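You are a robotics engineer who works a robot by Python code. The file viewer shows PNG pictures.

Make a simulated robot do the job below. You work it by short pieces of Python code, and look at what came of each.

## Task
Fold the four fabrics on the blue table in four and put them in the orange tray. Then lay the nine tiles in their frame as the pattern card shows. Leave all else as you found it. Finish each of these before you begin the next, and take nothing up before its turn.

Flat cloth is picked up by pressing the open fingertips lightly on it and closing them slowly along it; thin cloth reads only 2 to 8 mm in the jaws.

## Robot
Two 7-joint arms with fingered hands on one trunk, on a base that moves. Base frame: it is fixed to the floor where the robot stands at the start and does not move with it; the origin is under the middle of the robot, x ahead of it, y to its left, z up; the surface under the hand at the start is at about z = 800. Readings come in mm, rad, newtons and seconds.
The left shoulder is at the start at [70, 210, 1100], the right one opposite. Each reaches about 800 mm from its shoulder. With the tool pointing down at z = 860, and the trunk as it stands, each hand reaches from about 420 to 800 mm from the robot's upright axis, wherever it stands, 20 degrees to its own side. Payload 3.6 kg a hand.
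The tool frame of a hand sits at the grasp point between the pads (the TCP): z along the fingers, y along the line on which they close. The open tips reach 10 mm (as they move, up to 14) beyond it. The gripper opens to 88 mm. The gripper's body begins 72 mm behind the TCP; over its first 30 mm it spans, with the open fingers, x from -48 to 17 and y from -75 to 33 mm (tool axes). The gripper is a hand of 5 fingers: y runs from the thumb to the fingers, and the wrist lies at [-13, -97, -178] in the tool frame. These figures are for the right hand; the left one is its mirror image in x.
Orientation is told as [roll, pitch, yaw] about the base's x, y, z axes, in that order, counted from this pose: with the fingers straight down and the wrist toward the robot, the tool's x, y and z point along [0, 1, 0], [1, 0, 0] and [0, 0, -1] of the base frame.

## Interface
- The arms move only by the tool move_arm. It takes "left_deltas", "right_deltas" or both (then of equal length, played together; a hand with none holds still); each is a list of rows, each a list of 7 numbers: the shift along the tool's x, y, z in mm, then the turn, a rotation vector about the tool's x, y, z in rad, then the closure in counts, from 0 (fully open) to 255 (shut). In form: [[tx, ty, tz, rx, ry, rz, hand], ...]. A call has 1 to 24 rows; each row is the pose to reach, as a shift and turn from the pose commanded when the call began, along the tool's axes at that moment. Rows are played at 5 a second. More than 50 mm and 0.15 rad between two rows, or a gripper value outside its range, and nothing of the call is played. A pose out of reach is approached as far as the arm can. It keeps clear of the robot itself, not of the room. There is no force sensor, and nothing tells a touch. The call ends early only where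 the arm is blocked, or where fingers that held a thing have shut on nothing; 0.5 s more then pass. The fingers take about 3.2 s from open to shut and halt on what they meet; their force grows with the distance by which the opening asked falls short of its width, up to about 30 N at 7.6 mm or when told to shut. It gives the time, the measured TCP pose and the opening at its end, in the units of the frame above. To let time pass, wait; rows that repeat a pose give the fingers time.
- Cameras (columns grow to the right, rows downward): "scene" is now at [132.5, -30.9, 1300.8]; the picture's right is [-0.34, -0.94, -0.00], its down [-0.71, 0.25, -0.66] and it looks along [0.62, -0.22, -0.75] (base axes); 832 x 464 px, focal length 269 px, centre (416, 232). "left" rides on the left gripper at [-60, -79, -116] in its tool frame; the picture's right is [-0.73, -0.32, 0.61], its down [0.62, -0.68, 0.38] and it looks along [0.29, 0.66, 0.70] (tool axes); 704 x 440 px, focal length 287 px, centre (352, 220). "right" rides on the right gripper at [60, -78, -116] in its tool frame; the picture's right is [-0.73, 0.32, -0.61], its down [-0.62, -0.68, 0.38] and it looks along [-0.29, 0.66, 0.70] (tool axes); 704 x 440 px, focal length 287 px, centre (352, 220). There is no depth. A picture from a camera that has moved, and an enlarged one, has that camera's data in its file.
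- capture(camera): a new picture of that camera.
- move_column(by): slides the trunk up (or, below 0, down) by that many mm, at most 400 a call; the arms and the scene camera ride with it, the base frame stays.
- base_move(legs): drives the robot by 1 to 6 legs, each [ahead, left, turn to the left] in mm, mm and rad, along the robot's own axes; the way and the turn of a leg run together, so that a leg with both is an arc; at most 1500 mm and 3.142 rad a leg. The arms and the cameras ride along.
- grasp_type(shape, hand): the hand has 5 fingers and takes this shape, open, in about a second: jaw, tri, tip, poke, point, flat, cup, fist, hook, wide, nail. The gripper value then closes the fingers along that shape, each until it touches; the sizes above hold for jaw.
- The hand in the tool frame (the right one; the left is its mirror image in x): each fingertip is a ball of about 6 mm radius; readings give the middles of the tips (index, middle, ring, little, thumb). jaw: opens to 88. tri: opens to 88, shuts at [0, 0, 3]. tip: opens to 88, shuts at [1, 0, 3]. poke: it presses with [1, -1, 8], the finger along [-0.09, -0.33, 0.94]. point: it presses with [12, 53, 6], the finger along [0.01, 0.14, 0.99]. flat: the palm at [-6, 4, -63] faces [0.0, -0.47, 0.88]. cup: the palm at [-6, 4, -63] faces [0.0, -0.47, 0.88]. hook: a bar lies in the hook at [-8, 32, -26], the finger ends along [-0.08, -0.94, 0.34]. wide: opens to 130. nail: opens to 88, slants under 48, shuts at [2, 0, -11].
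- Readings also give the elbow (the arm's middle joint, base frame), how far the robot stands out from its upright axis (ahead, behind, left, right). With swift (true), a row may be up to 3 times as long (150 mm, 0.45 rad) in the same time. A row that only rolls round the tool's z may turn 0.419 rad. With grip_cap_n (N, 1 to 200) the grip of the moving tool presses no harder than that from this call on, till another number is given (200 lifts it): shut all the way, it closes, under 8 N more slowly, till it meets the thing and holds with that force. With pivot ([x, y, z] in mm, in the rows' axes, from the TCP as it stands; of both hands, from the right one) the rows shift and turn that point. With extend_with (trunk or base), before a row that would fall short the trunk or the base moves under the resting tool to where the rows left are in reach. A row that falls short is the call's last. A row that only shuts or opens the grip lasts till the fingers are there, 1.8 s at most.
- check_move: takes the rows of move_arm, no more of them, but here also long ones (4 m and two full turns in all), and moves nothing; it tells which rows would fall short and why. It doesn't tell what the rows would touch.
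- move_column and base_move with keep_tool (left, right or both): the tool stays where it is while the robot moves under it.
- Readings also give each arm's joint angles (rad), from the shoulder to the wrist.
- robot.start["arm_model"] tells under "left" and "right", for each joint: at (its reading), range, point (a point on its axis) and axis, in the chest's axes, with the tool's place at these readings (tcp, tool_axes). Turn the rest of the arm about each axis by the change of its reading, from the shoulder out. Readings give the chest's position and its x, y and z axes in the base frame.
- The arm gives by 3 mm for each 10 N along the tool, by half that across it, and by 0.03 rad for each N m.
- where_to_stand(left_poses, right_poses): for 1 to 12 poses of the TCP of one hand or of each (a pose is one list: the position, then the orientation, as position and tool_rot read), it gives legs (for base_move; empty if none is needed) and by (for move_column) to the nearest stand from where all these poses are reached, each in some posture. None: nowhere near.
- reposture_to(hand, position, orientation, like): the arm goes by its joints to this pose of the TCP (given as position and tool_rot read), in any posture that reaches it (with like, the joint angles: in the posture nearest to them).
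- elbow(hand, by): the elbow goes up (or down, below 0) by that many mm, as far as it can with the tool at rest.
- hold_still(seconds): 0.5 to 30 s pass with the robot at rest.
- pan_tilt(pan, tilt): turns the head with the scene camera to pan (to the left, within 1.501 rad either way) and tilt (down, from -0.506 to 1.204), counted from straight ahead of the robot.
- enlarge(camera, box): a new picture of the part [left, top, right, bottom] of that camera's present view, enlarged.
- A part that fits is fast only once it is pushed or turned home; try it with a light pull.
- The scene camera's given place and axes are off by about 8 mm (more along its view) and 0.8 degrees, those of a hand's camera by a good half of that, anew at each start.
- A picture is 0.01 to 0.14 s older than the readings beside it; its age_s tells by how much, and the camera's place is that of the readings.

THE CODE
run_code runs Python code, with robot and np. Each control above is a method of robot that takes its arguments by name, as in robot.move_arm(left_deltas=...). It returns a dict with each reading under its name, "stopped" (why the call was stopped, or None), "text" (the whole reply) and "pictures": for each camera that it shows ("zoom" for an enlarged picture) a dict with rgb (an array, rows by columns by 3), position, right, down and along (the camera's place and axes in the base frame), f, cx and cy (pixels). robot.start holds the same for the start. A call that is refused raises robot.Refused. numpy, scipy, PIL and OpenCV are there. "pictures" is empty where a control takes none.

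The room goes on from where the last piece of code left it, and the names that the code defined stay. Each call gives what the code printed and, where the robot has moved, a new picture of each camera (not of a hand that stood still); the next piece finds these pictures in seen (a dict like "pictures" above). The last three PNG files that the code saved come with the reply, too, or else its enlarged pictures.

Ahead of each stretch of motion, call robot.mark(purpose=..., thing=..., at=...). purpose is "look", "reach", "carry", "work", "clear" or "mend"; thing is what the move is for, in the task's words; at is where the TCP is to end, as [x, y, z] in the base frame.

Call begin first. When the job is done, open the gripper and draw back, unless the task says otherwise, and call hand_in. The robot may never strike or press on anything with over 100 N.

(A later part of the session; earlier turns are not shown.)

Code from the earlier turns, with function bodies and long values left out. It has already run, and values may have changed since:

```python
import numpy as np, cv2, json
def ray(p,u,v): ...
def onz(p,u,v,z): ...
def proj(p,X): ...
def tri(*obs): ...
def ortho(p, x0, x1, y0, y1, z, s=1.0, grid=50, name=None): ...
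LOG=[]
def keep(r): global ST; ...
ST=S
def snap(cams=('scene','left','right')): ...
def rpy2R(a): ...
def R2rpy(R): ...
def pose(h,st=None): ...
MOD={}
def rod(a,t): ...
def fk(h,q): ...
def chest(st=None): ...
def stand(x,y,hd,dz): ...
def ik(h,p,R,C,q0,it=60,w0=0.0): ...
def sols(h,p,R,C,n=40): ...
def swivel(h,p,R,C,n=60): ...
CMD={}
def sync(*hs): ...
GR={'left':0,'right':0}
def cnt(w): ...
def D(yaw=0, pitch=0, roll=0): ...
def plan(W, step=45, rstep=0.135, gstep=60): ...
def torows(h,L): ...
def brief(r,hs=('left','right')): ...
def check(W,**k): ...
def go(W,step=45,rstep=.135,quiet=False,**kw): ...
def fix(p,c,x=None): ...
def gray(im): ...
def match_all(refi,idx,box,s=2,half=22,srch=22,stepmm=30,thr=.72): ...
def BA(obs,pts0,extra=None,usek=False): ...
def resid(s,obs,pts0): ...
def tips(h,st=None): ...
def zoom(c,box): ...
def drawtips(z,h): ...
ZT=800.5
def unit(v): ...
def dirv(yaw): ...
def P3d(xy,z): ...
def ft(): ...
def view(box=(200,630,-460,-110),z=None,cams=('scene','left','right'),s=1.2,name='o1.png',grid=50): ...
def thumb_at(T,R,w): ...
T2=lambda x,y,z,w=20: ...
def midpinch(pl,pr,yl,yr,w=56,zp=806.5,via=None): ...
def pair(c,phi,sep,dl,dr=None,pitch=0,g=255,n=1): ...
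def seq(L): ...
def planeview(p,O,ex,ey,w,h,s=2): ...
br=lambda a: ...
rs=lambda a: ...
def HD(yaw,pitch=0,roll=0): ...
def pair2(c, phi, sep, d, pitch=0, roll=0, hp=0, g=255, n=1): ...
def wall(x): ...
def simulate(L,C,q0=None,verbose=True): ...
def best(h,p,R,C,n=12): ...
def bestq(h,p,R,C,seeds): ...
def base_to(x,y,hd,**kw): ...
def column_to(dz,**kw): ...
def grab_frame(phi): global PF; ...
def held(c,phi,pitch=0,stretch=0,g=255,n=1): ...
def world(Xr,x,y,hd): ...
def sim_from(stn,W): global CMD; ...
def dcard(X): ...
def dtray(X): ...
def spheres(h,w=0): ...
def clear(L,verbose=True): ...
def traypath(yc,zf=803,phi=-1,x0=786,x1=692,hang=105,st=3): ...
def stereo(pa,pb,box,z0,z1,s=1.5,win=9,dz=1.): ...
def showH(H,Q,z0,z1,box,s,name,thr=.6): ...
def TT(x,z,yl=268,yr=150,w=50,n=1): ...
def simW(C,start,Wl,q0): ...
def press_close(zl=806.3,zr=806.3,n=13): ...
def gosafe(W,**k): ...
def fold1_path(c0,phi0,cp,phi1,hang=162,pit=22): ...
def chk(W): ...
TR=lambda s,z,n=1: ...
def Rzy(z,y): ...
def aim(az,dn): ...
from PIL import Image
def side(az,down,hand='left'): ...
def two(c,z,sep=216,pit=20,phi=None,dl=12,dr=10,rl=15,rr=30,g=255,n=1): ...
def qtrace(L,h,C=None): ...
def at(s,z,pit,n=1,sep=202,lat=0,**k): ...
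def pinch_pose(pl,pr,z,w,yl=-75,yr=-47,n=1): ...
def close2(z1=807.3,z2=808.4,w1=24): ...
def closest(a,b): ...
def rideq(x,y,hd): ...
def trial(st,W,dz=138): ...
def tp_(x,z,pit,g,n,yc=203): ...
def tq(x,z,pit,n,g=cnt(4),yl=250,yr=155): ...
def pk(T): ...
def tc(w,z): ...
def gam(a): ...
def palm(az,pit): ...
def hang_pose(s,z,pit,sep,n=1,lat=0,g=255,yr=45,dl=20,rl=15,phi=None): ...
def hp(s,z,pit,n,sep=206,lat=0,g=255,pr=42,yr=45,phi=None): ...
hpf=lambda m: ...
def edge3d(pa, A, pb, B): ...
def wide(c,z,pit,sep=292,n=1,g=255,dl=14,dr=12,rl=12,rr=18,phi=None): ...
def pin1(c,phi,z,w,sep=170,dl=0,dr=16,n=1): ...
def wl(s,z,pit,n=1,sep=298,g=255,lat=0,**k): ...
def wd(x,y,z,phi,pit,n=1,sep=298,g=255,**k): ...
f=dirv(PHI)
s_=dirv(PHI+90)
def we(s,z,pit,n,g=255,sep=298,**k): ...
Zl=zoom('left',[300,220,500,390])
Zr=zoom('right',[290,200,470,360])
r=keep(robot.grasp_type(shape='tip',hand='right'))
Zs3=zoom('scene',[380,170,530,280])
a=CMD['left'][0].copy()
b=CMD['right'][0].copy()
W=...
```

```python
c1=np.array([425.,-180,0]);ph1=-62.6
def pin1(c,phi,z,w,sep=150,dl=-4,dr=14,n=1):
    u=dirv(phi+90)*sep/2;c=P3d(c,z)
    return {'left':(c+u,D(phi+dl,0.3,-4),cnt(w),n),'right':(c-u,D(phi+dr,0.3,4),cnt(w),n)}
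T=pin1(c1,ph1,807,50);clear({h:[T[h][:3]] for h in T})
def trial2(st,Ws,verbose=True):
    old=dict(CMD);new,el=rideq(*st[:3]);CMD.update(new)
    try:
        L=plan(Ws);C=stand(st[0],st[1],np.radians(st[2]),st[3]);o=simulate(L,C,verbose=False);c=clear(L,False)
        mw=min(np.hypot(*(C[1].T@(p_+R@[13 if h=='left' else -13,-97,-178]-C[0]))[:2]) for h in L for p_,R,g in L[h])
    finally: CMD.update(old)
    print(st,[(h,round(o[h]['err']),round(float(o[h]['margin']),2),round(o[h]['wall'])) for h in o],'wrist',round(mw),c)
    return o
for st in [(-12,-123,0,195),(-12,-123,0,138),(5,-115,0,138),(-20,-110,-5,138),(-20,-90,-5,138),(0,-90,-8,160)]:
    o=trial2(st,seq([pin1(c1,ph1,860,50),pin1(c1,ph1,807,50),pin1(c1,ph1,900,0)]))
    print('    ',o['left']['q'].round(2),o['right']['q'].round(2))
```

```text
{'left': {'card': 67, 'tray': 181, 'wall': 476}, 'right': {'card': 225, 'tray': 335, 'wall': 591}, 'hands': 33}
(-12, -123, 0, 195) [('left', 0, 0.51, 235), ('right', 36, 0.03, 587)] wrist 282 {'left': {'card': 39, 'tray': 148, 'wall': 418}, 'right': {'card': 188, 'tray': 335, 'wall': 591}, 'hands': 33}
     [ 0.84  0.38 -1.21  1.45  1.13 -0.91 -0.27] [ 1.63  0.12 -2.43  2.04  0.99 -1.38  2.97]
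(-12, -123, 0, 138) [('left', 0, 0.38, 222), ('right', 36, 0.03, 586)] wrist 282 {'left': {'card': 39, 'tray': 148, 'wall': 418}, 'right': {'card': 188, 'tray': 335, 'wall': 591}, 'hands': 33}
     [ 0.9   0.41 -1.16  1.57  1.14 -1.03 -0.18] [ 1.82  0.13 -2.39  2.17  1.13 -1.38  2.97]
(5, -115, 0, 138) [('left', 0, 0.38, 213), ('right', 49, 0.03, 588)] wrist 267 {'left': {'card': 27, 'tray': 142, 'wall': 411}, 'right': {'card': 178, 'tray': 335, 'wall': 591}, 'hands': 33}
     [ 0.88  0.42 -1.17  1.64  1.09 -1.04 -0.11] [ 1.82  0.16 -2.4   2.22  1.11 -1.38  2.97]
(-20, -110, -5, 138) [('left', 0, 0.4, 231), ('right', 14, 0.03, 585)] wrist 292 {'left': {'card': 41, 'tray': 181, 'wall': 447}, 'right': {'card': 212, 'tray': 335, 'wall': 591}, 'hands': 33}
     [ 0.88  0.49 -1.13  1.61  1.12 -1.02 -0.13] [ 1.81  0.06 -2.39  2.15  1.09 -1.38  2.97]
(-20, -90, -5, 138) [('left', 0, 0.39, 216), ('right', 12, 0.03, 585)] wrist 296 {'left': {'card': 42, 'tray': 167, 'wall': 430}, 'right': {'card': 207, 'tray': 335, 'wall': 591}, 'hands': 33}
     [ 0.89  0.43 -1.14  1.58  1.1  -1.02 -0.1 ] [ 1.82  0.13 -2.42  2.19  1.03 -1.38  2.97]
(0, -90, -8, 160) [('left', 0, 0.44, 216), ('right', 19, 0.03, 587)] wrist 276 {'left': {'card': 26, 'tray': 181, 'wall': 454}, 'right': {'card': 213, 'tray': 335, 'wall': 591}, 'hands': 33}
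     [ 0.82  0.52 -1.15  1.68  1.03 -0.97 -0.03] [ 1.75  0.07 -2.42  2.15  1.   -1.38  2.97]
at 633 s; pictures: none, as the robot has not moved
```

```python
def best_ik(h,p,R,C,N=40,seed=0):
    rng=np.random.default_rng(seed);m=MOD[h]['rng'];out=[]
    for i in range(N):
        q0=rng.uniform(m[:,0]+.3,m[:,1]-.3);q,e,pts=ik(h,p,R,C,q0,it=80)
        if e<1:out.append((float(np.minimum(q-m[:,0],m[:,1]-q).min()),q,pts[3]))
    out.sort(key=lambda a:-a[0]);return out
for st in [(-20,-100,-5,138),(-40,-60,-10,138),(-20,-40,-12,138),(-60,-100,-5,138)]:
    C=stand(st[0],st[1],np.radians(st[2]),st[3]);T=pin1(c1,ph1,807,50)
    print(st)
    for h in('right',):
        o=best_ik(h,T[h][0],T[h][1],C)
        for a in o[:4]:print('  ',h,round(a[0],2),a[1].round(2),a[2].round())
    q,e,pts=ik('left',T['left'][0],T['left'][1],C,[0.88,0.49,-1.13,1.61,1.12,-1.02,-0.13]);print('   left',round(e),q.round(2))
print(np.array(ST['right_joint angles']))
for c,p,s in LOG[::-1]:
    if 'right_tool_rot' in s and -0.9<s['right_tool_rot'][2]<-0.7 and s['right_position'][2]<900: print(s['t'],s['right_position'],s['right_joint angles'],s['robot x, y, heading'],s['chest position']);break
```

```text
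(-20, -100, -5, 138)
   right 0.07 [-0.29 -0.3  -0.38  1.95  2.25  1.35 -2.13] [ -12. -208.  953.]
   right 0.06 [-0.29 -0.3  -0.39  1.95  2.25  1.35 -2.12] [ -11. -210.  952.]
   right 0.04 [ 1.55  0.02 -2.51  1.95 -2.26  1.37 -0.09] [ 342. -331. 1209.]
   right 0.04 [ 1.55  0.03 -2.51  1.95 -2.26  1.37 -0.09] [ 342. -332. 1209.]
   left 0 [ 0.77  0.39 -1.18  1.37  1.09 -0.83 -0.28]
(-40, -60, -10, 138)
   right 0.08 [-0.19 -0.27 -0.34  1.9  -0.8  -1.33  0.93] [ -14. -183.  946.]
   right 0.07 [ 1.55  0.09 -2.49  1.9  -2.33  1.31 -0.25] [ 298. -341. 1210.]
   right 0.07 [-0.19 -0.26 -0.35  1.9   2.35  1.35 -2.2 ] [ -14. -187.  945.]
   right 0.06 [ 1.56  0.08 -2.5   1.9  -2.32  1.31 -0.24] [ 298. -339. 1212.]
   left 0 [ 0.79  0.37 -1.16  1.3   1.08 -0.82 -0.24]
(-20, -40, -12, 138)
   right 0.08 [-0.23 -0.22 -0.36  1.96 -0.75 -1.33  0.9 ] [ -14. -175.  943.]
   right 0.07 [ 1.54  0.13 -2.5   1.96 -2.4   1.34 -0.24] [ 304. -345. 1206.]
   right 0.06 [ 1.54  0.12 -2.51  1.96 -2.39  1.34 -0.24] [ 305. -343. 1208.]
   right 0.06 [ 1.53  0.14 -2.49  1.96 -2.41  1.36 -0.26] [ 303. -348. 1203.]
   left 0 [ 0.76  0.39 -1.17  1.39  0.98 -0.82 -0.11]
(-60, -100, -5, 138)
   right 0.09 [ 1.55  0.06 -2.47  1.84 -2.24  1.32 -0.23] [ 302. -342. 1209.]
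   right 0.08 [ 1.53  0.08 -2.45  1.84 -2.26  1.34 -0.25] [ 301. -347. 1205.]
   right 0.06 [ 1.57  0.03 -2.5   1.84  0.92 -1.29  2.93] [ 303. -334. 1215.]
   right 0.06 [-0.16 -0.34 -0.32  1.84 -0.88 -1.34  0.99] [ -13. -201.  952.]
   left 0 [ 0.84  0.31 -1.16  1.16  1.21 -0.84 -0.45]
[ 1.55  0.91 -2.27  1.77  0.3  -0.64  1.86]
315.2 [350.8, -119.8, 869.7] [-0.208, -0.028, -0.538, 1.721, -0.759, -1.367, 1.443] [-19.1, -28.4, 0.003] [-14.5, -28.1, 1384.5]
at 633 s; pictures: none, as the robot has not moved
```

```python
res=[]
T=pin1(c1,ph1,807,50);Tu=pin1(c1,ph1,870,50)
for dz in(220,260,290):
  for x in(-60,-20,15):
    for y in(-140,-90,-40):
      for hd in(-12,0):
        C=stand(x,y,np.radians(hd),dz);row=[]
        for h,q0 in(('left',[0.8,0.39,-1.18,1.37,1.09,-0.83,-0.28]),('right',[-0.208,-0.028,-0.538,1.721,-0.759,-1.2,1.443]),('right',[1.3,0.2,-2.3,1.7,0.7,-1.1,2.4])):
            m=MOD[h]['rng'];mg=9;ee=0
            for TT in(T,Tu):
                q,e,pts=ik(h,TT[h][0],TT[h][1],C,q0);mg=min(mg,np.minimum(q-m[:,0],m[:,1]-q).min());ee=max(ee,e)
            row.append(round(float(mg),2) if ee<1 else -round(ee))
        res.append((x,y,hd,dz,*row))
for r in sorted(res,key=lambda r:-min(r[4],r[5]))[:8]:print(r)
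print()
for r in sorted(res,key=lambda r:-min(r[4],r[6]))[:8]:print(r)
```

```text
(-20, -40, -12, 290, 0.46, 0.17, 0.05)
(15, -40, -12, 290, 0.58, 0.17, 0.03)
(-60, -140, -12, 290, 0.5, 0.14, 0.04)
(-20, -90, -12, 290, 0.64, 0.14, 0.03)
(15, -90, -12, 290, 0.73, 0.14, 0.03)
(-20, -140, -12, 290, 0.78, 0.12, 0.04)
(15, -140, -12, 290, 0.83, 0.11, 0.03)
(-60, -40, -12, 260, 0.39, 0.1, 0.09)

(-60, -40, -12, 260, 0.39, 0.1, 0.09)
(-20, -40, -12, 290, 0.46, 0.17, 0.05)
(-60, -90, -12, 220, 0.65, 0.03, 0.04)
(-20, -140, -12, 220, 0.67, 0.03, 0.04)
(-20, -40, -12, 220, 0.64, 0.03, 0.04)
(-20, -90, -12, 260, 0.73, 0.06, 0.04)
(-60, -140, -12, 290, 0.5, 0.14, 0.04)
(-20, -140, -12, 290, 0.78, 0.12, 0.04)
at 633 s; pictures: none, as the robot has not moved
```

```python
robot.mark(purpose='reach',thing='red fabric: mid-line for the first fold',at=T['right'][0].tolist())
column_to(290)
base_to(-20,-90,-12)
print({h:CMD[h][0].round() for h in CMD})
W=seq([pin1(c1,ph1,870,50),pin1(c1,ph1,807,50)]);print(chk(W));clear(plan(W))
V=view((200,660,-440,100),cams=('scene',),s=1.6)
```

```text
chest [-94.3, -201.0, 1388.9] None
base [-19.7, -89.0, -0.19] stands [670.0, 270.0, 400.0, 520.0] None
{'left': array([ 592., -146., 1010.]), 'right': array([ 472., -448., 1010.])}
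every row is in reach
{'left': {'card': 67, 'tray': 181, 'wall': 475}, 'right': {'card': 225, 'tray': 335, 'wall': 591}, 'hands': 33}
at 637 s; pictures: scene, right, left, o1.png
```

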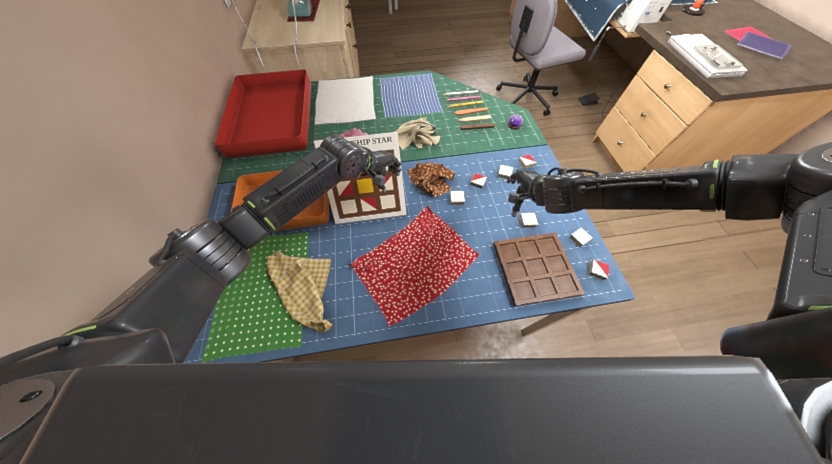

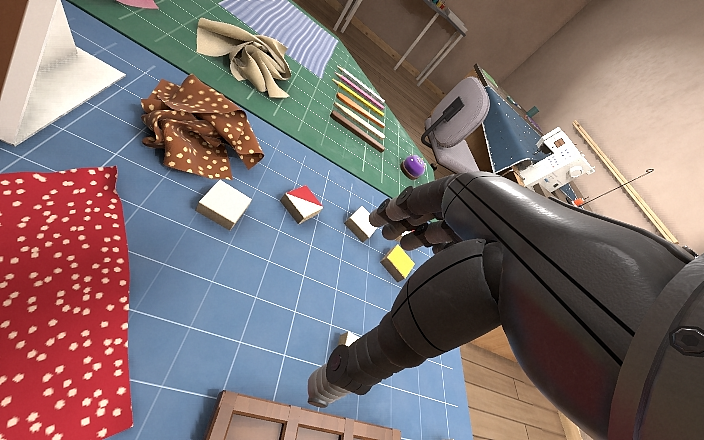

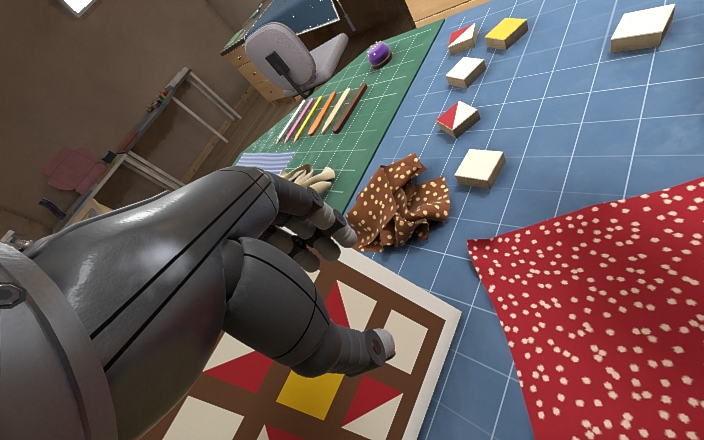

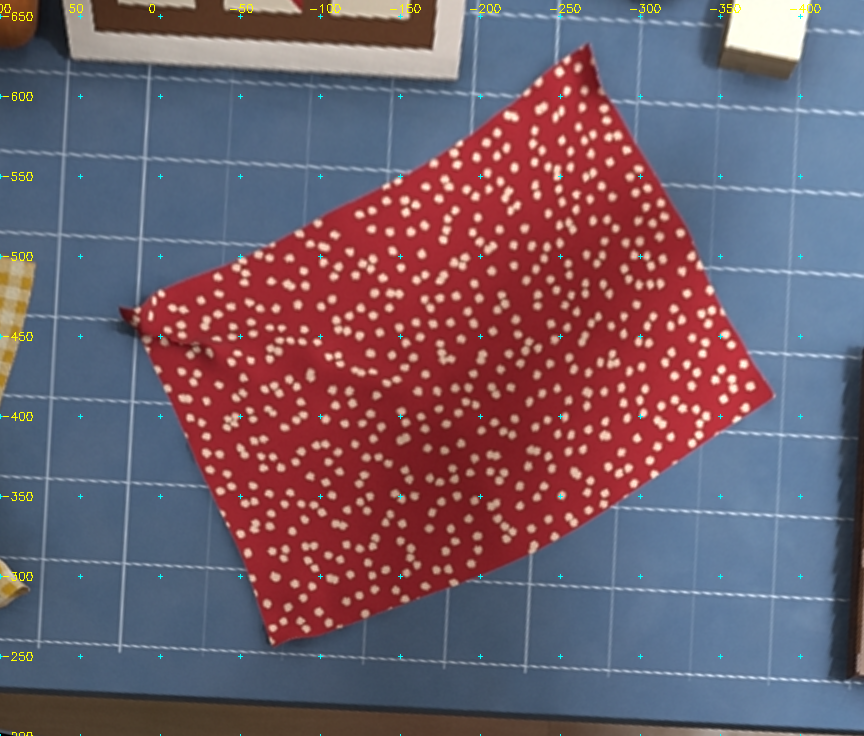

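```python
go(seq([pin1(c1,ph1,840,50)]));ft()
print(chk(seq([pin1(c1,ph1,807,50),pin1(c1,ph1,900,0)])))
V=view((250,620,-370,10),cams=('scene','left','right'),s=1.1)
```

```text
["left joints allow a turn about the tool's z of: [0.524, 0.0]", "right joints allow a turn about the tool's z of: [0.524, -6.283]"]
 left p=[ 491.1 -144.8  840.3] err=[-0.49  0.69  0.3 ] rerr=[-0.23  0.22 -0.18] w=48.5 elb=[291.0, 138.0, 1158.0] q=[ 0.65  0.33 -1.2   1.01  1.25 -0.55 -0.57]
 right p=[ 357.6 -214.7  839.4] err=[-0.81 -0.19 -0.6 ] rerr=[-0.2  0.3 -0.2] w=50.1 elb=[253.0, -375.0, 1211.0] q=[ 1.01  0.12 -2.24  1.48  0.46 -1.41  2.67]
 t 639.6 chest [-14.3, -91.8, 1389.6] stands [570.0, 270.0, 360.0, 300.0] stopped: None
left [[-5.2, 30.6, 3.4], [8.8, 31.2, 2.4], [22.8, 32.1, 0.0], [36.5, 34.3, -9.6], [-0.1, -30.9, 2.5]] z [837.5 837.6 839.1 847.8 837.5]
right [[4.7, 30.9, 3.2], [-8.3, 30.9, 2.8], [-23.2, 31.9, -0.9], [-35.7, 32.5, -9.7], [0.7, -32.9, 2.5]] z [836.8 836.3 838.8 846.7 836.7]
every row is in reach
at 640 s; pictures: scene, right, left, o1.png
```

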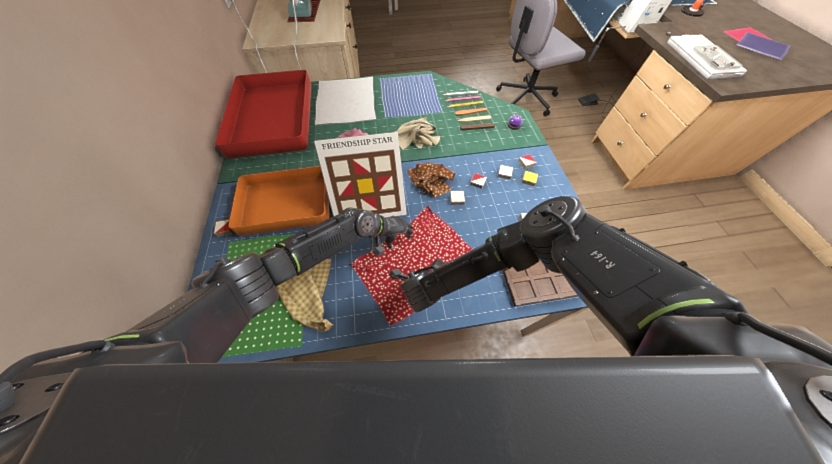

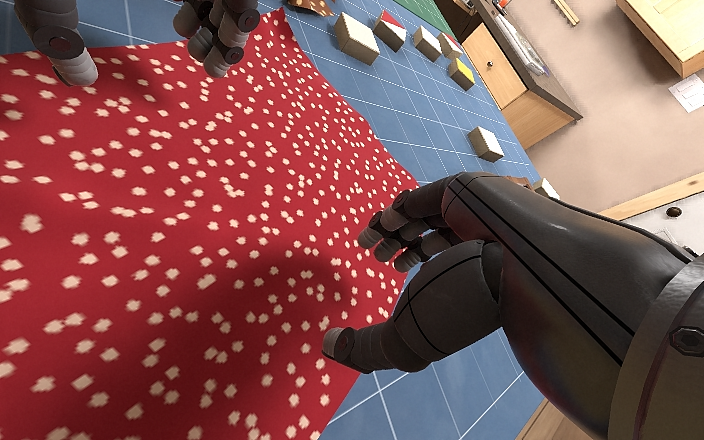

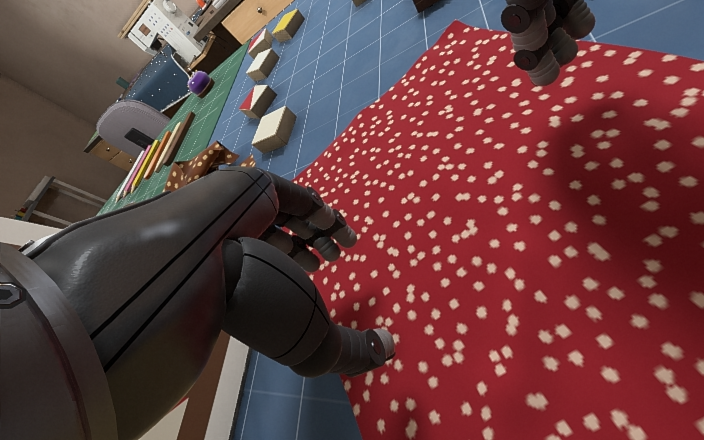

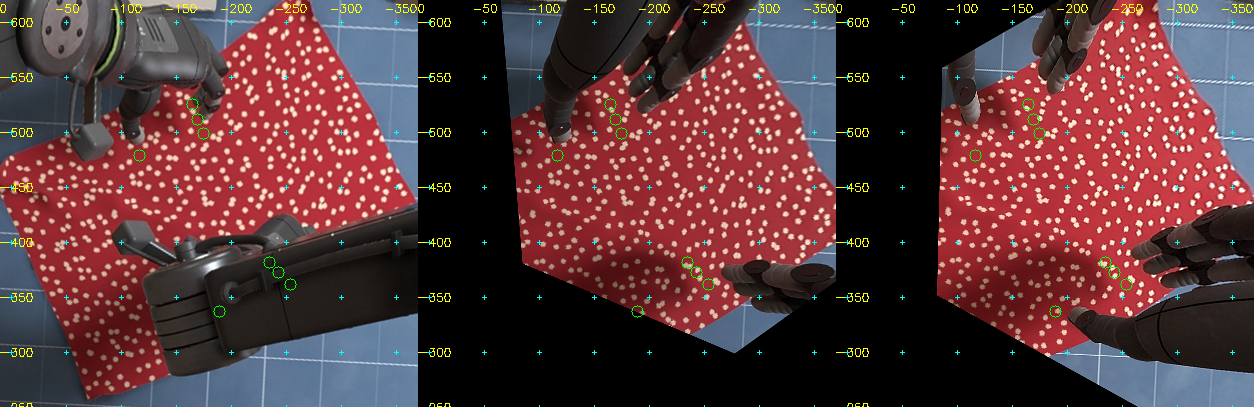

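```python
go(seq([pin1(c1,ph1,815,50,n=2),pin1(c1,ph1,807.0,50,n=2)]));ft()
Pa=snap(('left','right'))
close2(807.0,808.2)
Zl=zoom('left',[250,180,520,400]);Image.fromarray(gam(Zl['rgb'])).save('a.png')
Zr=zoom('right',[200,180,470,400]);Image.fromarray(gam(Zr['rgb'])).save('b.png')
```

```text
["left joints allow a turn about the tool's z of: [0.349, 0.0]", "right joints allow a turn about the tool's z of: [0.873, -1.92]"]
 left p=[ 491.4 -145.5  810.2] err=[-0.19 -0.01  3.2 ] rerr=[-0.29  0.22 -0.18] w=48.8 elb=[286.0, 108.0, 1151.0] q=[ 0.63  0.23 -1.16  0.79  1.39 -0.52 -0.81]
 right p=[ 358.1 -214.5  810.2] err=[-0.31  0.01  3.2 ] rerr=[-0.21  0.13 -0.09] w=50.1 elb=[229.0, -371.0, 1181.0] q=[ 0.88  0.13 -2.14  1.34  0.36 -1.37  2.57]
 t 641.0 chest [-16.8, -91.4, 1389.4] stands [570.0, 270.0, 330.0, 300.0] stopped: None
left [[-5.2, 30.6, 3.4], [8.8, 31.2, 2.4], [22.8, 32.1, 0.0], [36.5, 34.3, -9.6], [-0.4, -31.8, 1.6]] z [807.5 807.5 809.  817.7 808.3]
right [[4.7, 30.9, 3.2], [-8.3, 30.9, 2.8], [-23.2, 31.9, -0.9], [-35.7, 32.5, -9.7], [0.7, -32.9, 2.5]] z [807.6 807.1 809.7 817.6 807.5]
["left joints allow a turn about the tool's z of: [0.349, 0.0]", "right joints allow a turn about the tool's z of: [0.873, -1.92]", 'stopped in row 1 (left hand): the held thing left the tool; the commanded pose is now the measured one']
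STOP in call 0
 left p=[ 492.1 -147.   810.5] err=[ 0.51 -1.51  3.5 ] rerr=[-0.29  0.22 -0.18] w=25.5 elb=[286.0, 108.0, 1151.0] q=[ 0.63  0.23 -1.16  0.8   1.39 -0.52 -0.8 ]
 right p=[ 359.2 -214.8  809.2] err=[ 0.79 -0.29  2.2 ] rerr=[-0.09  0.07 -0.19] w=8.6 elb=[229.0, -371.0, 1181.0] q=[ 0.88  0.13 -2.14  1.33  0.36 -1.37  2.57]
 t 642.8 chest [-15.5, -91.8, 1389.0] stands [570.0, 270.0, 330.0, 300.0] stopped: stopped in row 1 (left hand): the held thing left the tool; the commanded pose is now the measured one
Traceback (most recent call last):
  File "code246", line 4, in <module>
    close2(807.0,808.2)
    ~~~~~~^^^^^^^^^^^^^
  File "code123", line 4, in close2
    go({'left':[(P3d(a,z1),None,cnt(w1),1)],'right':[(P3d(b,z1),None,cnt(w1),1)]},quiet=True);ft()
    ~~^^^^^^^^^^^^^^^^^^^^^^^^^^^^^^^^^^^^^^^^^^^^^^^^^^^^^^^^^^^^^^^^^^^^^^^^^^^^^^^^^^^^^^^
  File "code10", line 43, in go
    print('STOP in call',i);brief(r,hs);sync(*hs);raise RuntimeError('stopped')
                                                  ^^^^^^^^^^^^^^^^^^^^^^^^^^^^^
RuntimeError: stopped
at 643 s; pictures: scene, right, left
```

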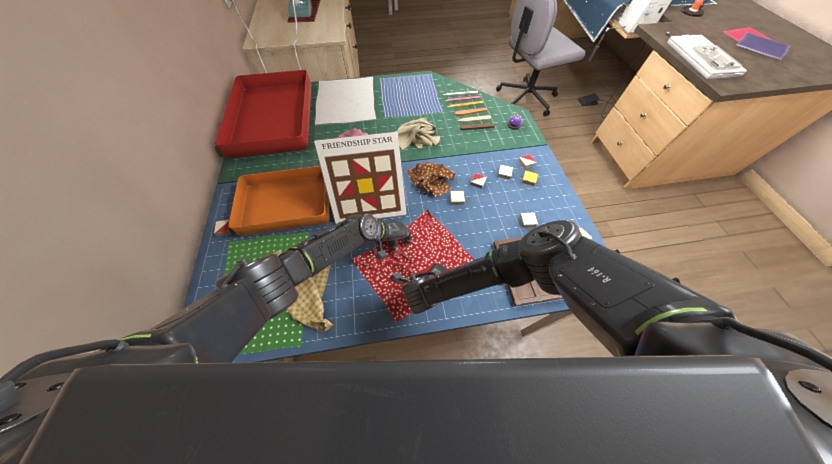

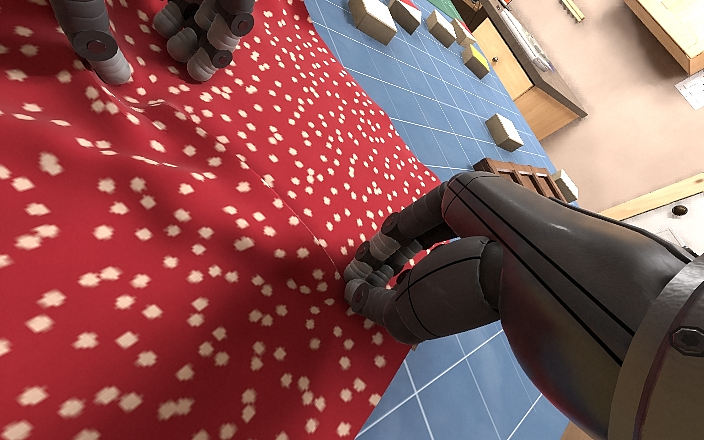

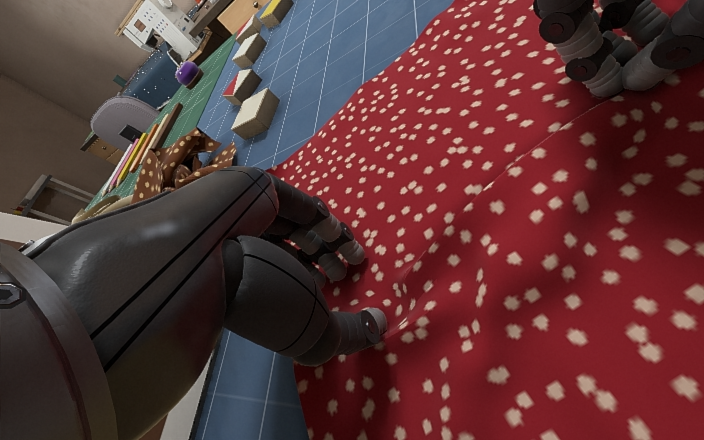

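```python
ft();print(GR)
Zl=zoom('left',[280,200,500,380]);Image.fromarray(gam(Zl['rgb'])).save('a.png')
Zr=zoom('right',[260,200,460,360]);Image.fromarray(gam(Zr['rgb'])).save('b.png')
Zr2=zoom('right',[40,10,280,170]);Zl2=zoom('left',[500,10,704,150])
Image.fromarray(np.hstack([gam(Zr2['rgb']),gam(Zl2['rgb'])])).save('c.png')
```

```text
left [[-5.2, 18.0, 3.2], [9.0, 16.9, 3.2], [22.4, 17.3, 0.4], [35.9, 20.2, -10.2], [-0.6, -20.7, 2.2]] z [807.8 806.9 808.8 818.5 808.1]
right [[5.1, 4.4, 1.5], [-8.6, 8.1, 1.9], [-22.7, 5.2, 0.0], [-36.4, 6.3, -10.0], [1.4, -4.8, 0.6]] z [808.1 806.8 807.6 816.6 808.7]
{'left': 185, 'right': 185}
at 643 s; pictures: a.png, b.png, c.png
```

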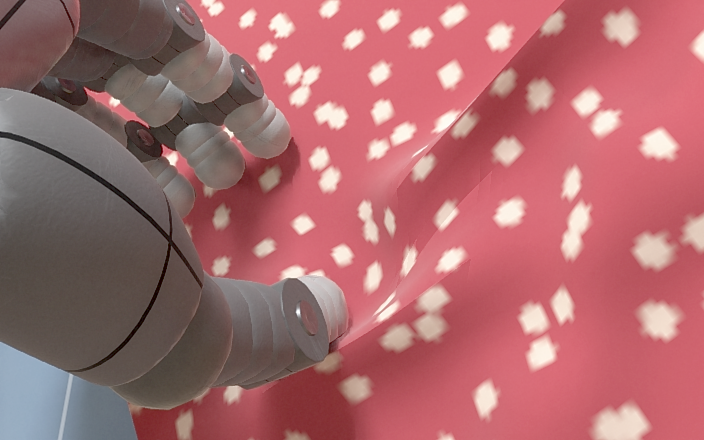

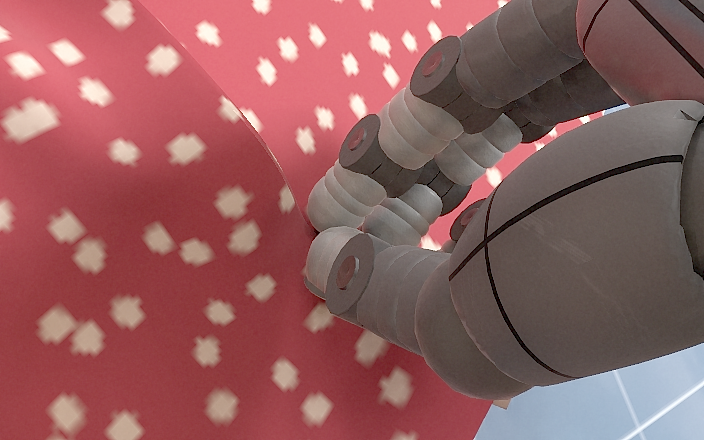

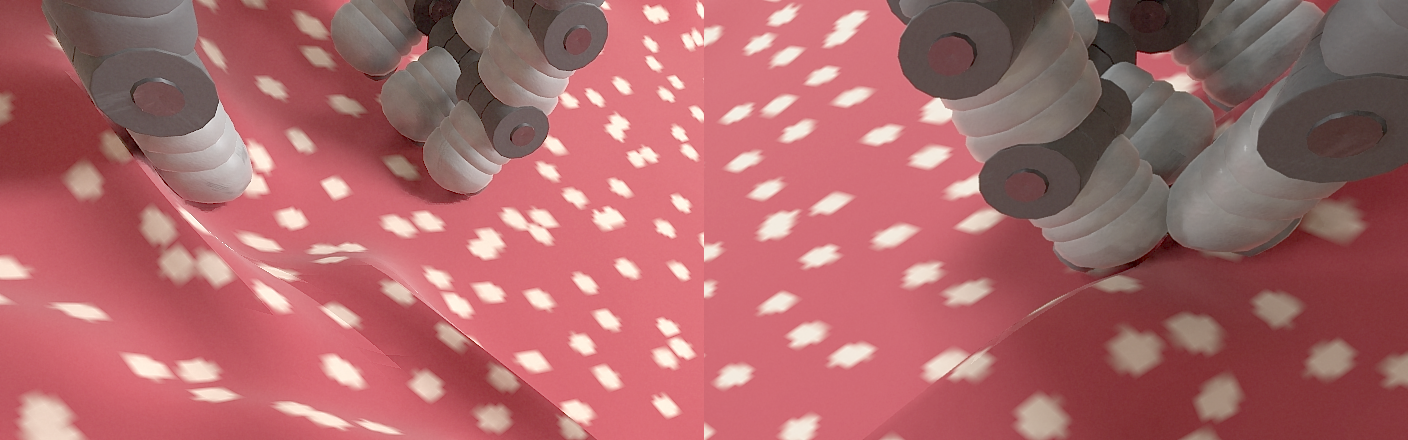

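```python
import linecache,re
ks=sorted([k for k in linecache.cache if re.fullmatch(r'code\d+',k)],key=lambda k:int(k[4:]))
print(len(ks),ks[:3],ks[-1])
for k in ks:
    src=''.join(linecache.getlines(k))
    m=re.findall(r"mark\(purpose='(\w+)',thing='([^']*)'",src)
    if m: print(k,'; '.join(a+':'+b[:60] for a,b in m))
```

```text
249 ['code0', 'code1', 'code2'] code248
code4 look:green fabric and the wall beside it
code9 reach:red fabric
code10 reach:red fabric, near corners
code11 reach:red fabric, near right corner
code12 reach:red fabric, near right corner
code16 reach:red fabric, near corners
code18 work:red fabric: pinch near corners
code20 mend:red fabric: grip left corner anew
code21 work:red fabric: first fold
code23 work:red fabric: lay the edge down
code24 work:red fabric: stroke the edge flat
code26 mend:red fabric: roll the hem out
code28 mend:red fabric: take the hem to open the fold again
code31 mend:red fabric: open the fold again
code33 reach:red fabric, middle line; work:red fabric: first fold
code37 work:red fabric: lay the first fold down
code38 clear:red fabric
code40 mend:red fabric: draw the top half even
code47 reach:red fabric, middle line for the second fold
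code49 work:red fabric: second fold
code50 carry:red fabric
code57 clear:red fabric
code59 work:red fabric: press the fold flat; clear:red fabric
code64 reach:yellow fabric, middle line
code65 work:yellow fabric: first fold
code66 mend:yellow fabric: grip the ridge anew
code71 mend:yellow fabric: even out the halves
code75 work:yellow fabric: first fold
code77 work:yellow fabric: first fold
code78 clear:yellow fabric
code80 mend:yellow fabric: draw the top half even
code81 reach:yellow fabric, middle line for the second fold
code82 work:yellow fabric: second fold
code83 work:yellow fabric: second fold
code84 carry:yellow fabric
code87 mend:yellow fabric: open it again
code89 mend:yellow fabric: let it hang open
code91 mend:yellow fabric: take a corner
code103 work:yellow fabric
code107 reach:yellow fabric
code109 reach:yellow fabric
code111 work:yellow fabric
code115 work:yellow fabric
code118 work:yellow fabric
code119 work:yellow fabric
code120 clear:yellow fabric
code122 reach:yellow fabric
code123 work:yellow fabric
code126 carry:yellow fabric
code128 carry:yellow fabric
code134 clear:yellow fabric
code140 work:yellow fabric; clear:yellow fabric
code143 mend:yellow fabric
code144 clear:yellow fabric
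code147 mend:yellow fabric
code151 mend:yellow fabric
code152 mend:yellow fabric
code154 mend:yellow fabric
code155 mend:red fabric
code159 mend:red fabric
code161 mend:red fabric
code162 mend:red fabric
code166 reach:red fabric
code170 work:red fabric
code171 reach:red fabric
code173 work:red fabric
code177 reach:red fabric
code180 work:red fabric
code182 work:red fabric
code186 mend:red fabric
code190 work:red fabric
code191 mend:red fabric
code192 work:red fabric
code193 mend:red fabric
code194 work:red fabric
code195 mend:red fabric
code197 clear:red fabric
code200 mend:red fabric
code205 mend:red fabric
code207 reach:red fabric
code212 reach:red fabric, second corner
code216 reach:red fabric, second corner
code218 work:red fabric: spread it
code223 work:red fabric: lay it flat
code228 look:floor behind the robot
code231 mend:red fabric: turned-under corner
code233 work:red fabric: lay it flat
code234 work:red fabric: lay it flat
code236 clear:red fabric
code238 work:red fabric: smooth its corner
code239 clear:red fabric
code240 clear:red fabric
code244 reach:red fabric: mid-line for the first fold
at 643 s; pictures: none, as the robot has not moved
```

```python
Pb=snap(('left','right','scene'))
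box=(280,580,-300,-40);s=2.4
ims=[]
for c in('left','right'):
    a=ortho(fix(Pa[c],c),*box,ZT+1,s,grid=0);b=ortho(fix(Pb[c],c),*box,ZT+1,s,grid=0)
    g=lambda m:np.clip(m[...,1].astype(float)*1.8,0,255).astype(np.uint8)
    im=np.ascontiguousarray(np.dstack([g(a),g(b),g(b)]))
    for h in('left','right'):
        for X in tips(h)[[0,1,2,4]]: cv2.circle(im,(int((box[3]-X[1])*s),int((box[1]-X[0])*s)),int(6*s),(0,255,0),1)
    ims.append(im)
Image.fromarray(np.hstack(ims)).save('a.png')
V=view((200,660,-440,100),cams=('scene',),s=1.6)
```

```text
at 643 s; pictures: a.png, o1.png
```

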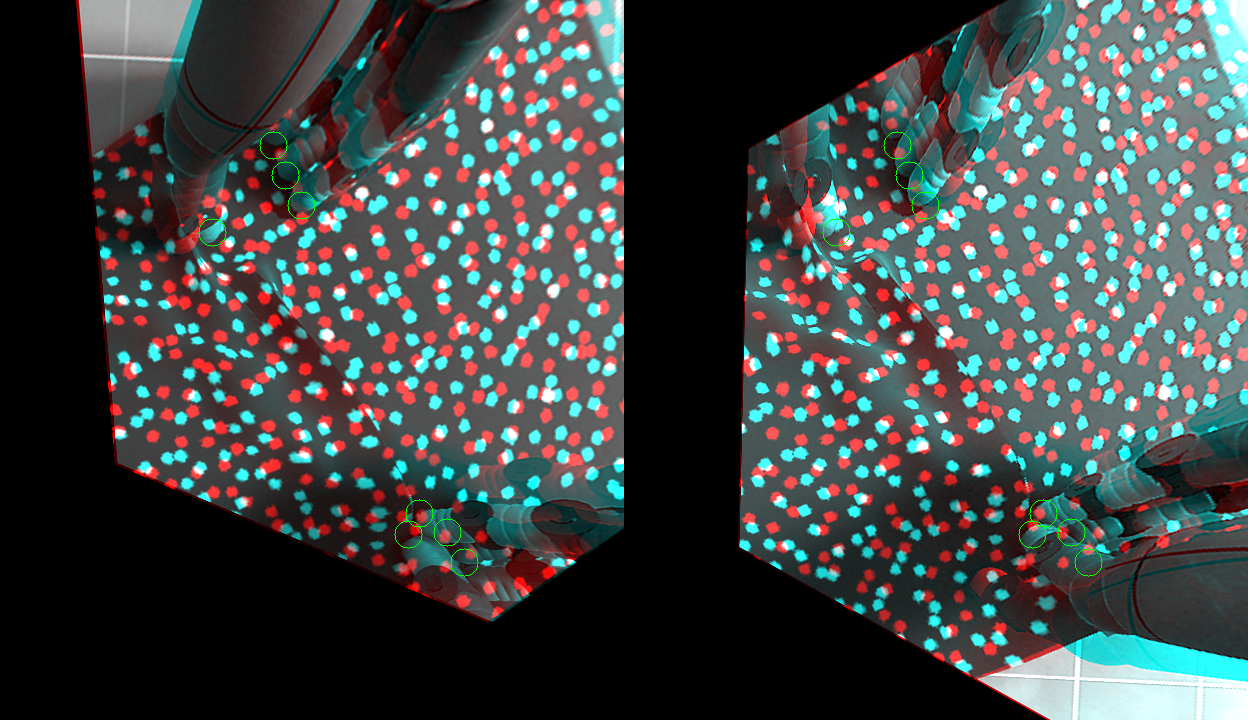

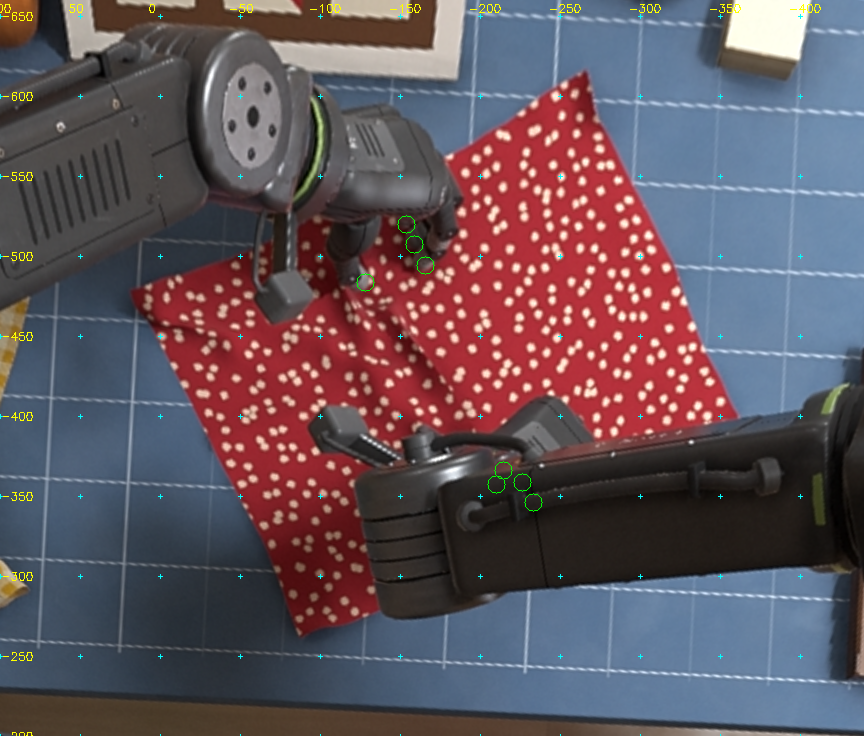

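```python
box=(340,540,-240,-60)
pl_,pr_=fix(Pb['left'],'left'),fix(Pb['right'],'right')
H,Q=stereo(pl_,pr_,box,796,830,s=3.5,win=7,dz=1.)
showH(H,Q,798,825,box,3.5,'a.png',thr=.55)
a=gam(ortho(pl_,*box,806,3.5,grid=20));b=gam(ortho(pr_,*box,806,3.5,grid=20))
Image.fromarray(np.hstack([a,b])).save('b.png')
```

```text
at 643 s; pictures: a.png, b.png
```

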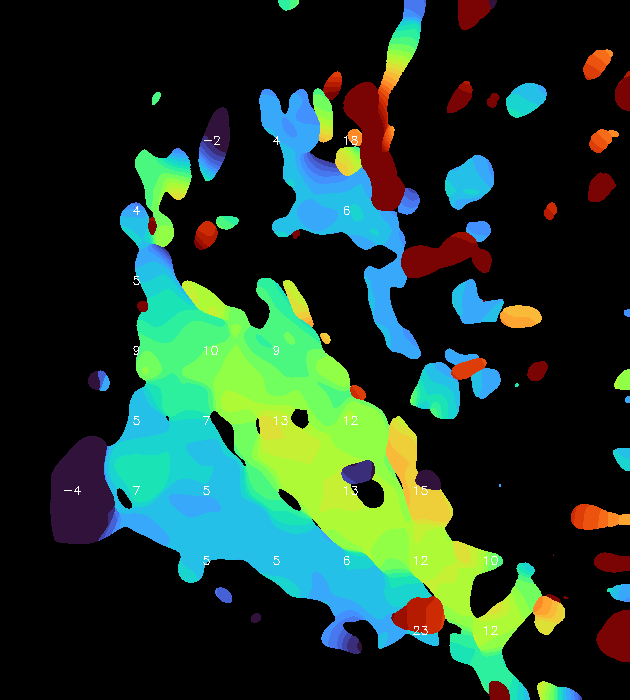

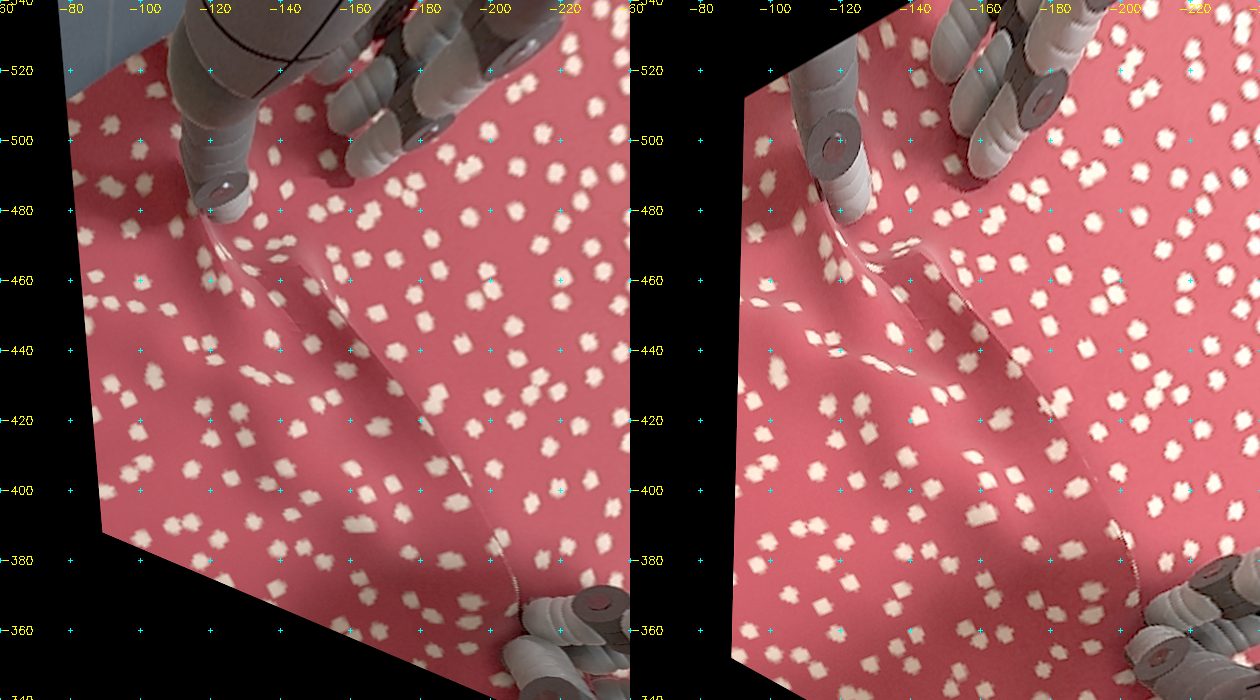

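```python
def rot2(v,deg): return rod([0,0,1],np.radians(deg))@P3d(v,0)
pL0=np.array([460.,-40,0]);pR0=np.array([322.,-108,0]);e0=(pL0+pR0)/2;cc=np.array([445.,-190,0])
def dragpose(t,z,n=2,g=cnt(6)):
    th=60.8*np.clip((t-.08)/.8,0,1)
    e1=np.array([228.,-150,0]);c_end=e1-rot2(e0-cc,60.8)
    c=cc+(c_end-cc)*np.interp(t,[0,.3,.8,1],[0,.42,.62,1])
    return {'left':(P3d(c+rot2(pL0-cc,th),z),D(-62+th*.85,3,-4),g,n),'right':(P3d(c+rot2(pR0-cc,th),z),D(-24+th*.72,3,4),g,n)},c,th
for t in np.linspace(0,1,6):
    T,c,th=dragpose(t,808);print(round(t,1),T['left'][0].round(),T['right'][0].round(),[(c+rot2(np.array(k)-cc,th))[:2].round().tolist() for k in([630,-290,0],[415,-400,0],[478,18,0],[264,-88,0])])
up={h:(CMD[h][0]+[0,0,38],CMD[h][1],cnt(22),3) for h in CMD}
DR=[up,dragpose(0,835,4)[0],dragpose(0,809,3)[0]]+[dragpose(t,809)[0] for t in np.linspace(.1,1,10)]
print(chk(seq(DR)))
for st in[(-19.7,-89,-10.9,290),(-100,-100,-5,260),(-120,-80,-10,230)]:
    C=stand(st[0],st[1],np.radians(st[2]),st[3]);L=plan(seq(DR[1:]));o=simulate({h:L[h][4:] for h in L},C,verbose=False)
    mw=min(np.hypot(*(C[1].T@(p_+R@[13 if h=='left' else -13,-97,-178]-C[0]))[:2]) for h in L for p_,R,g in L[h])
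    print(st,[(h,round(o[h]['err']),round(float(o[h]['margin']),2)) for h in o],round(mw))
clear(plan(seq(DR)))
```

```text
0.0 [460. -40. 808.] [ 322. -108.  808.] [[630.0, -290.0], [415.0, -400.0], [478.0, 18.0], [264.0, -88.0]]
0.2 [411. -31. 808.] [ 286. -120.  808.] [[618.0, -251.0], [424.0, -394.0], [420.0, 29.0], [225.0, -109.0]]
0.4 [356. -33. 808.] [ 258. -152.  808.] [[614.0, -191.0], [463.0, -380.0], [348.0, 27.0], [197.0, -158.0]]
0.6 [313. -48. 808.] [ 250. -189.  808.] [[603.0, -133.0], [507.0, -355.0], [290.0, 8.0], [192.0, -210.0]]
0.8 [276. -72. 808.] [ 252. -224.  808.] [[578.0, -78.0], [544.0, -317.0], [239.0, -24.0], [202.0, -260.0]]
1.0 [232. -73. 808.] [ 224. -227.  808.] [[533.0, -47.0], [524.0, -288.0], [190.0, -29.0], [178.0, -268.0]]
every row is in reach
(-19.7, -89, -10.9, 290) [('left', 0, 0.25), ('right', 0, 0.03)] 158
(-100, -100, -5, 260) [('left', 0, 0.58), ('right', 0, 0.03)] 237
(-120, -80, -10, 230) [('left', 0, 0.46), ('right', 0, 0.03)] 251
{'left': {'card': 77, 'tray': 155, 'wall': 363}, 'right': {'card': 231, 'tray': 335, 'wall': 498}, 'hands': 32}
at 643 s; pictures: scene
```

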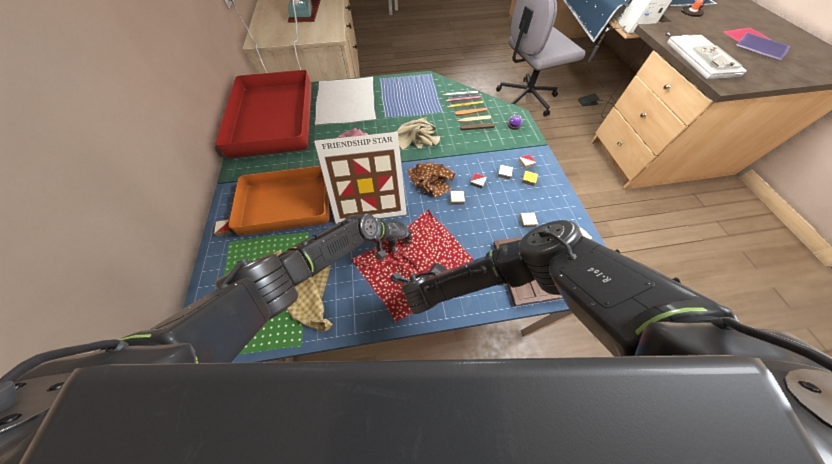

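```python
pL0=np.array([464.,-50,0]);pR0=np.array([326.,-118,0]);e0=(pL0+pR0)/2
def dragpose(t,z,n=2,g=cnt(14)):
    th=60.8*np.clip((t-.12)/.76,0,1)
    e1=np.array([236.,-150,0]);c_end=e1-rot2(e0-cc,60.8)
    c=cc+(c_end-cc)*np.interp(t,[0,.3,.8,1],[0,.58,.76,1])
    return {'left':(P3d(c+rot2(pL0-cc,th),z),D(-62+th*.85,0,-4),g,n),'right':(P3d(c+rot2(pR0-cc,th),z),D(-24+th*.62,0,4),g,n)},c,th
for t in np.linspace(0,1,6):
    T,c,th=dragpose(t,808);print(round(t,1),T['left'][0].round(),T['right'][0].round(),[(c+rot2(np.array(k)-cc,th))[:2].round().tolist() for k in([630,-290,0],[415,-400,0])])
robot.mark(purpose='mend',thing='red fabric: slide its short edge over the table rim',at=dragpose(1,809)[0]['right'][0].tolist())
up={h:(CMD[h][0]+[0,0,38],CMD[h][1],cnt(24),4) for h in CMD}
gosafe(seq([up,dragpose(0,840,4)[0]]));ft()
V=view((200,660,-440,100),cams=('scene',),s=1.6)
```

```text
0.0 [464. -50. 808.] [ 326. -118.  808.] [[630.0, -290.0], [415.0, -400.0]]
0.2 [413. -36. 808.] [ 283. -119.  808.] [[604.0, -256.0], [403.0, -390.0]]
0.4 [352. -34. 808.] [ 251. -149.  808.] [[597.0, -192.0], [441.0, -376.0]]
0.6 [310. -47. 808.] [ 244. -186.  808.] [[589.0, -131.0], [489.0, -351.0]]
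0.8 [272. -69. 808.] [ 247. -221.  808.] [[564.0, -74.0], [528.0, -312.0]]
1.0 [240. -73. 808.] [ 232. -227.  808.] [[530.0, -45.0], [522.0, -287.0]]
["left joints allow a turn about the tool's z of: [1.222, 0.0]", "right joints allow a turn about the tool's z of: [0.873, -4.189]"]
 left p=[463.3 -49.4 838.9] err=[-0.7  0.6 -1.1] rerr=[-0.16 -0.13  0.23] w=15.2 elb=[261.0, 228.0, 1165.0] q=[ 0.52  0.62 -1.17  1.3   1.2  -0.5  -0.46]
 right p=[ 326.1 -117.6  839.1] err=[ 0.1  0.4 -0.9] rerr=[ 0.11 -0.39  0.13] w=13.0 elb=[235.0, -342.0, 1181.0] q=[ 0.88  0.04 -2.17  1.49  0.23 -1.4   2.35]
 t 646.5 chest [-14.5, -90.8, 1388.7] stands [520.0, 270.0, 440.0, 280.0] stopped: None
left [[-4.5, 14.1, 3.0], [9.0, 13.7, 3.0], [22.9, 13.1, -0.4], [35.1, 15.2, -10.1], [-0.1, -13.1, 1.8]] z [836.3 835.3 837.7 846.5 837.1]
right [[5.1, 13.2, 3.2], [-9.3, 13.6, 3.0], [-22.8, 13.5, -0.4], [-35.0, 14.4, -10.4], [0.6, -12.8, 3.7]] z [836.2 835.5 838.  847.2 835.5]
at 647 s; pictures: scene, right, left, o1.png
```

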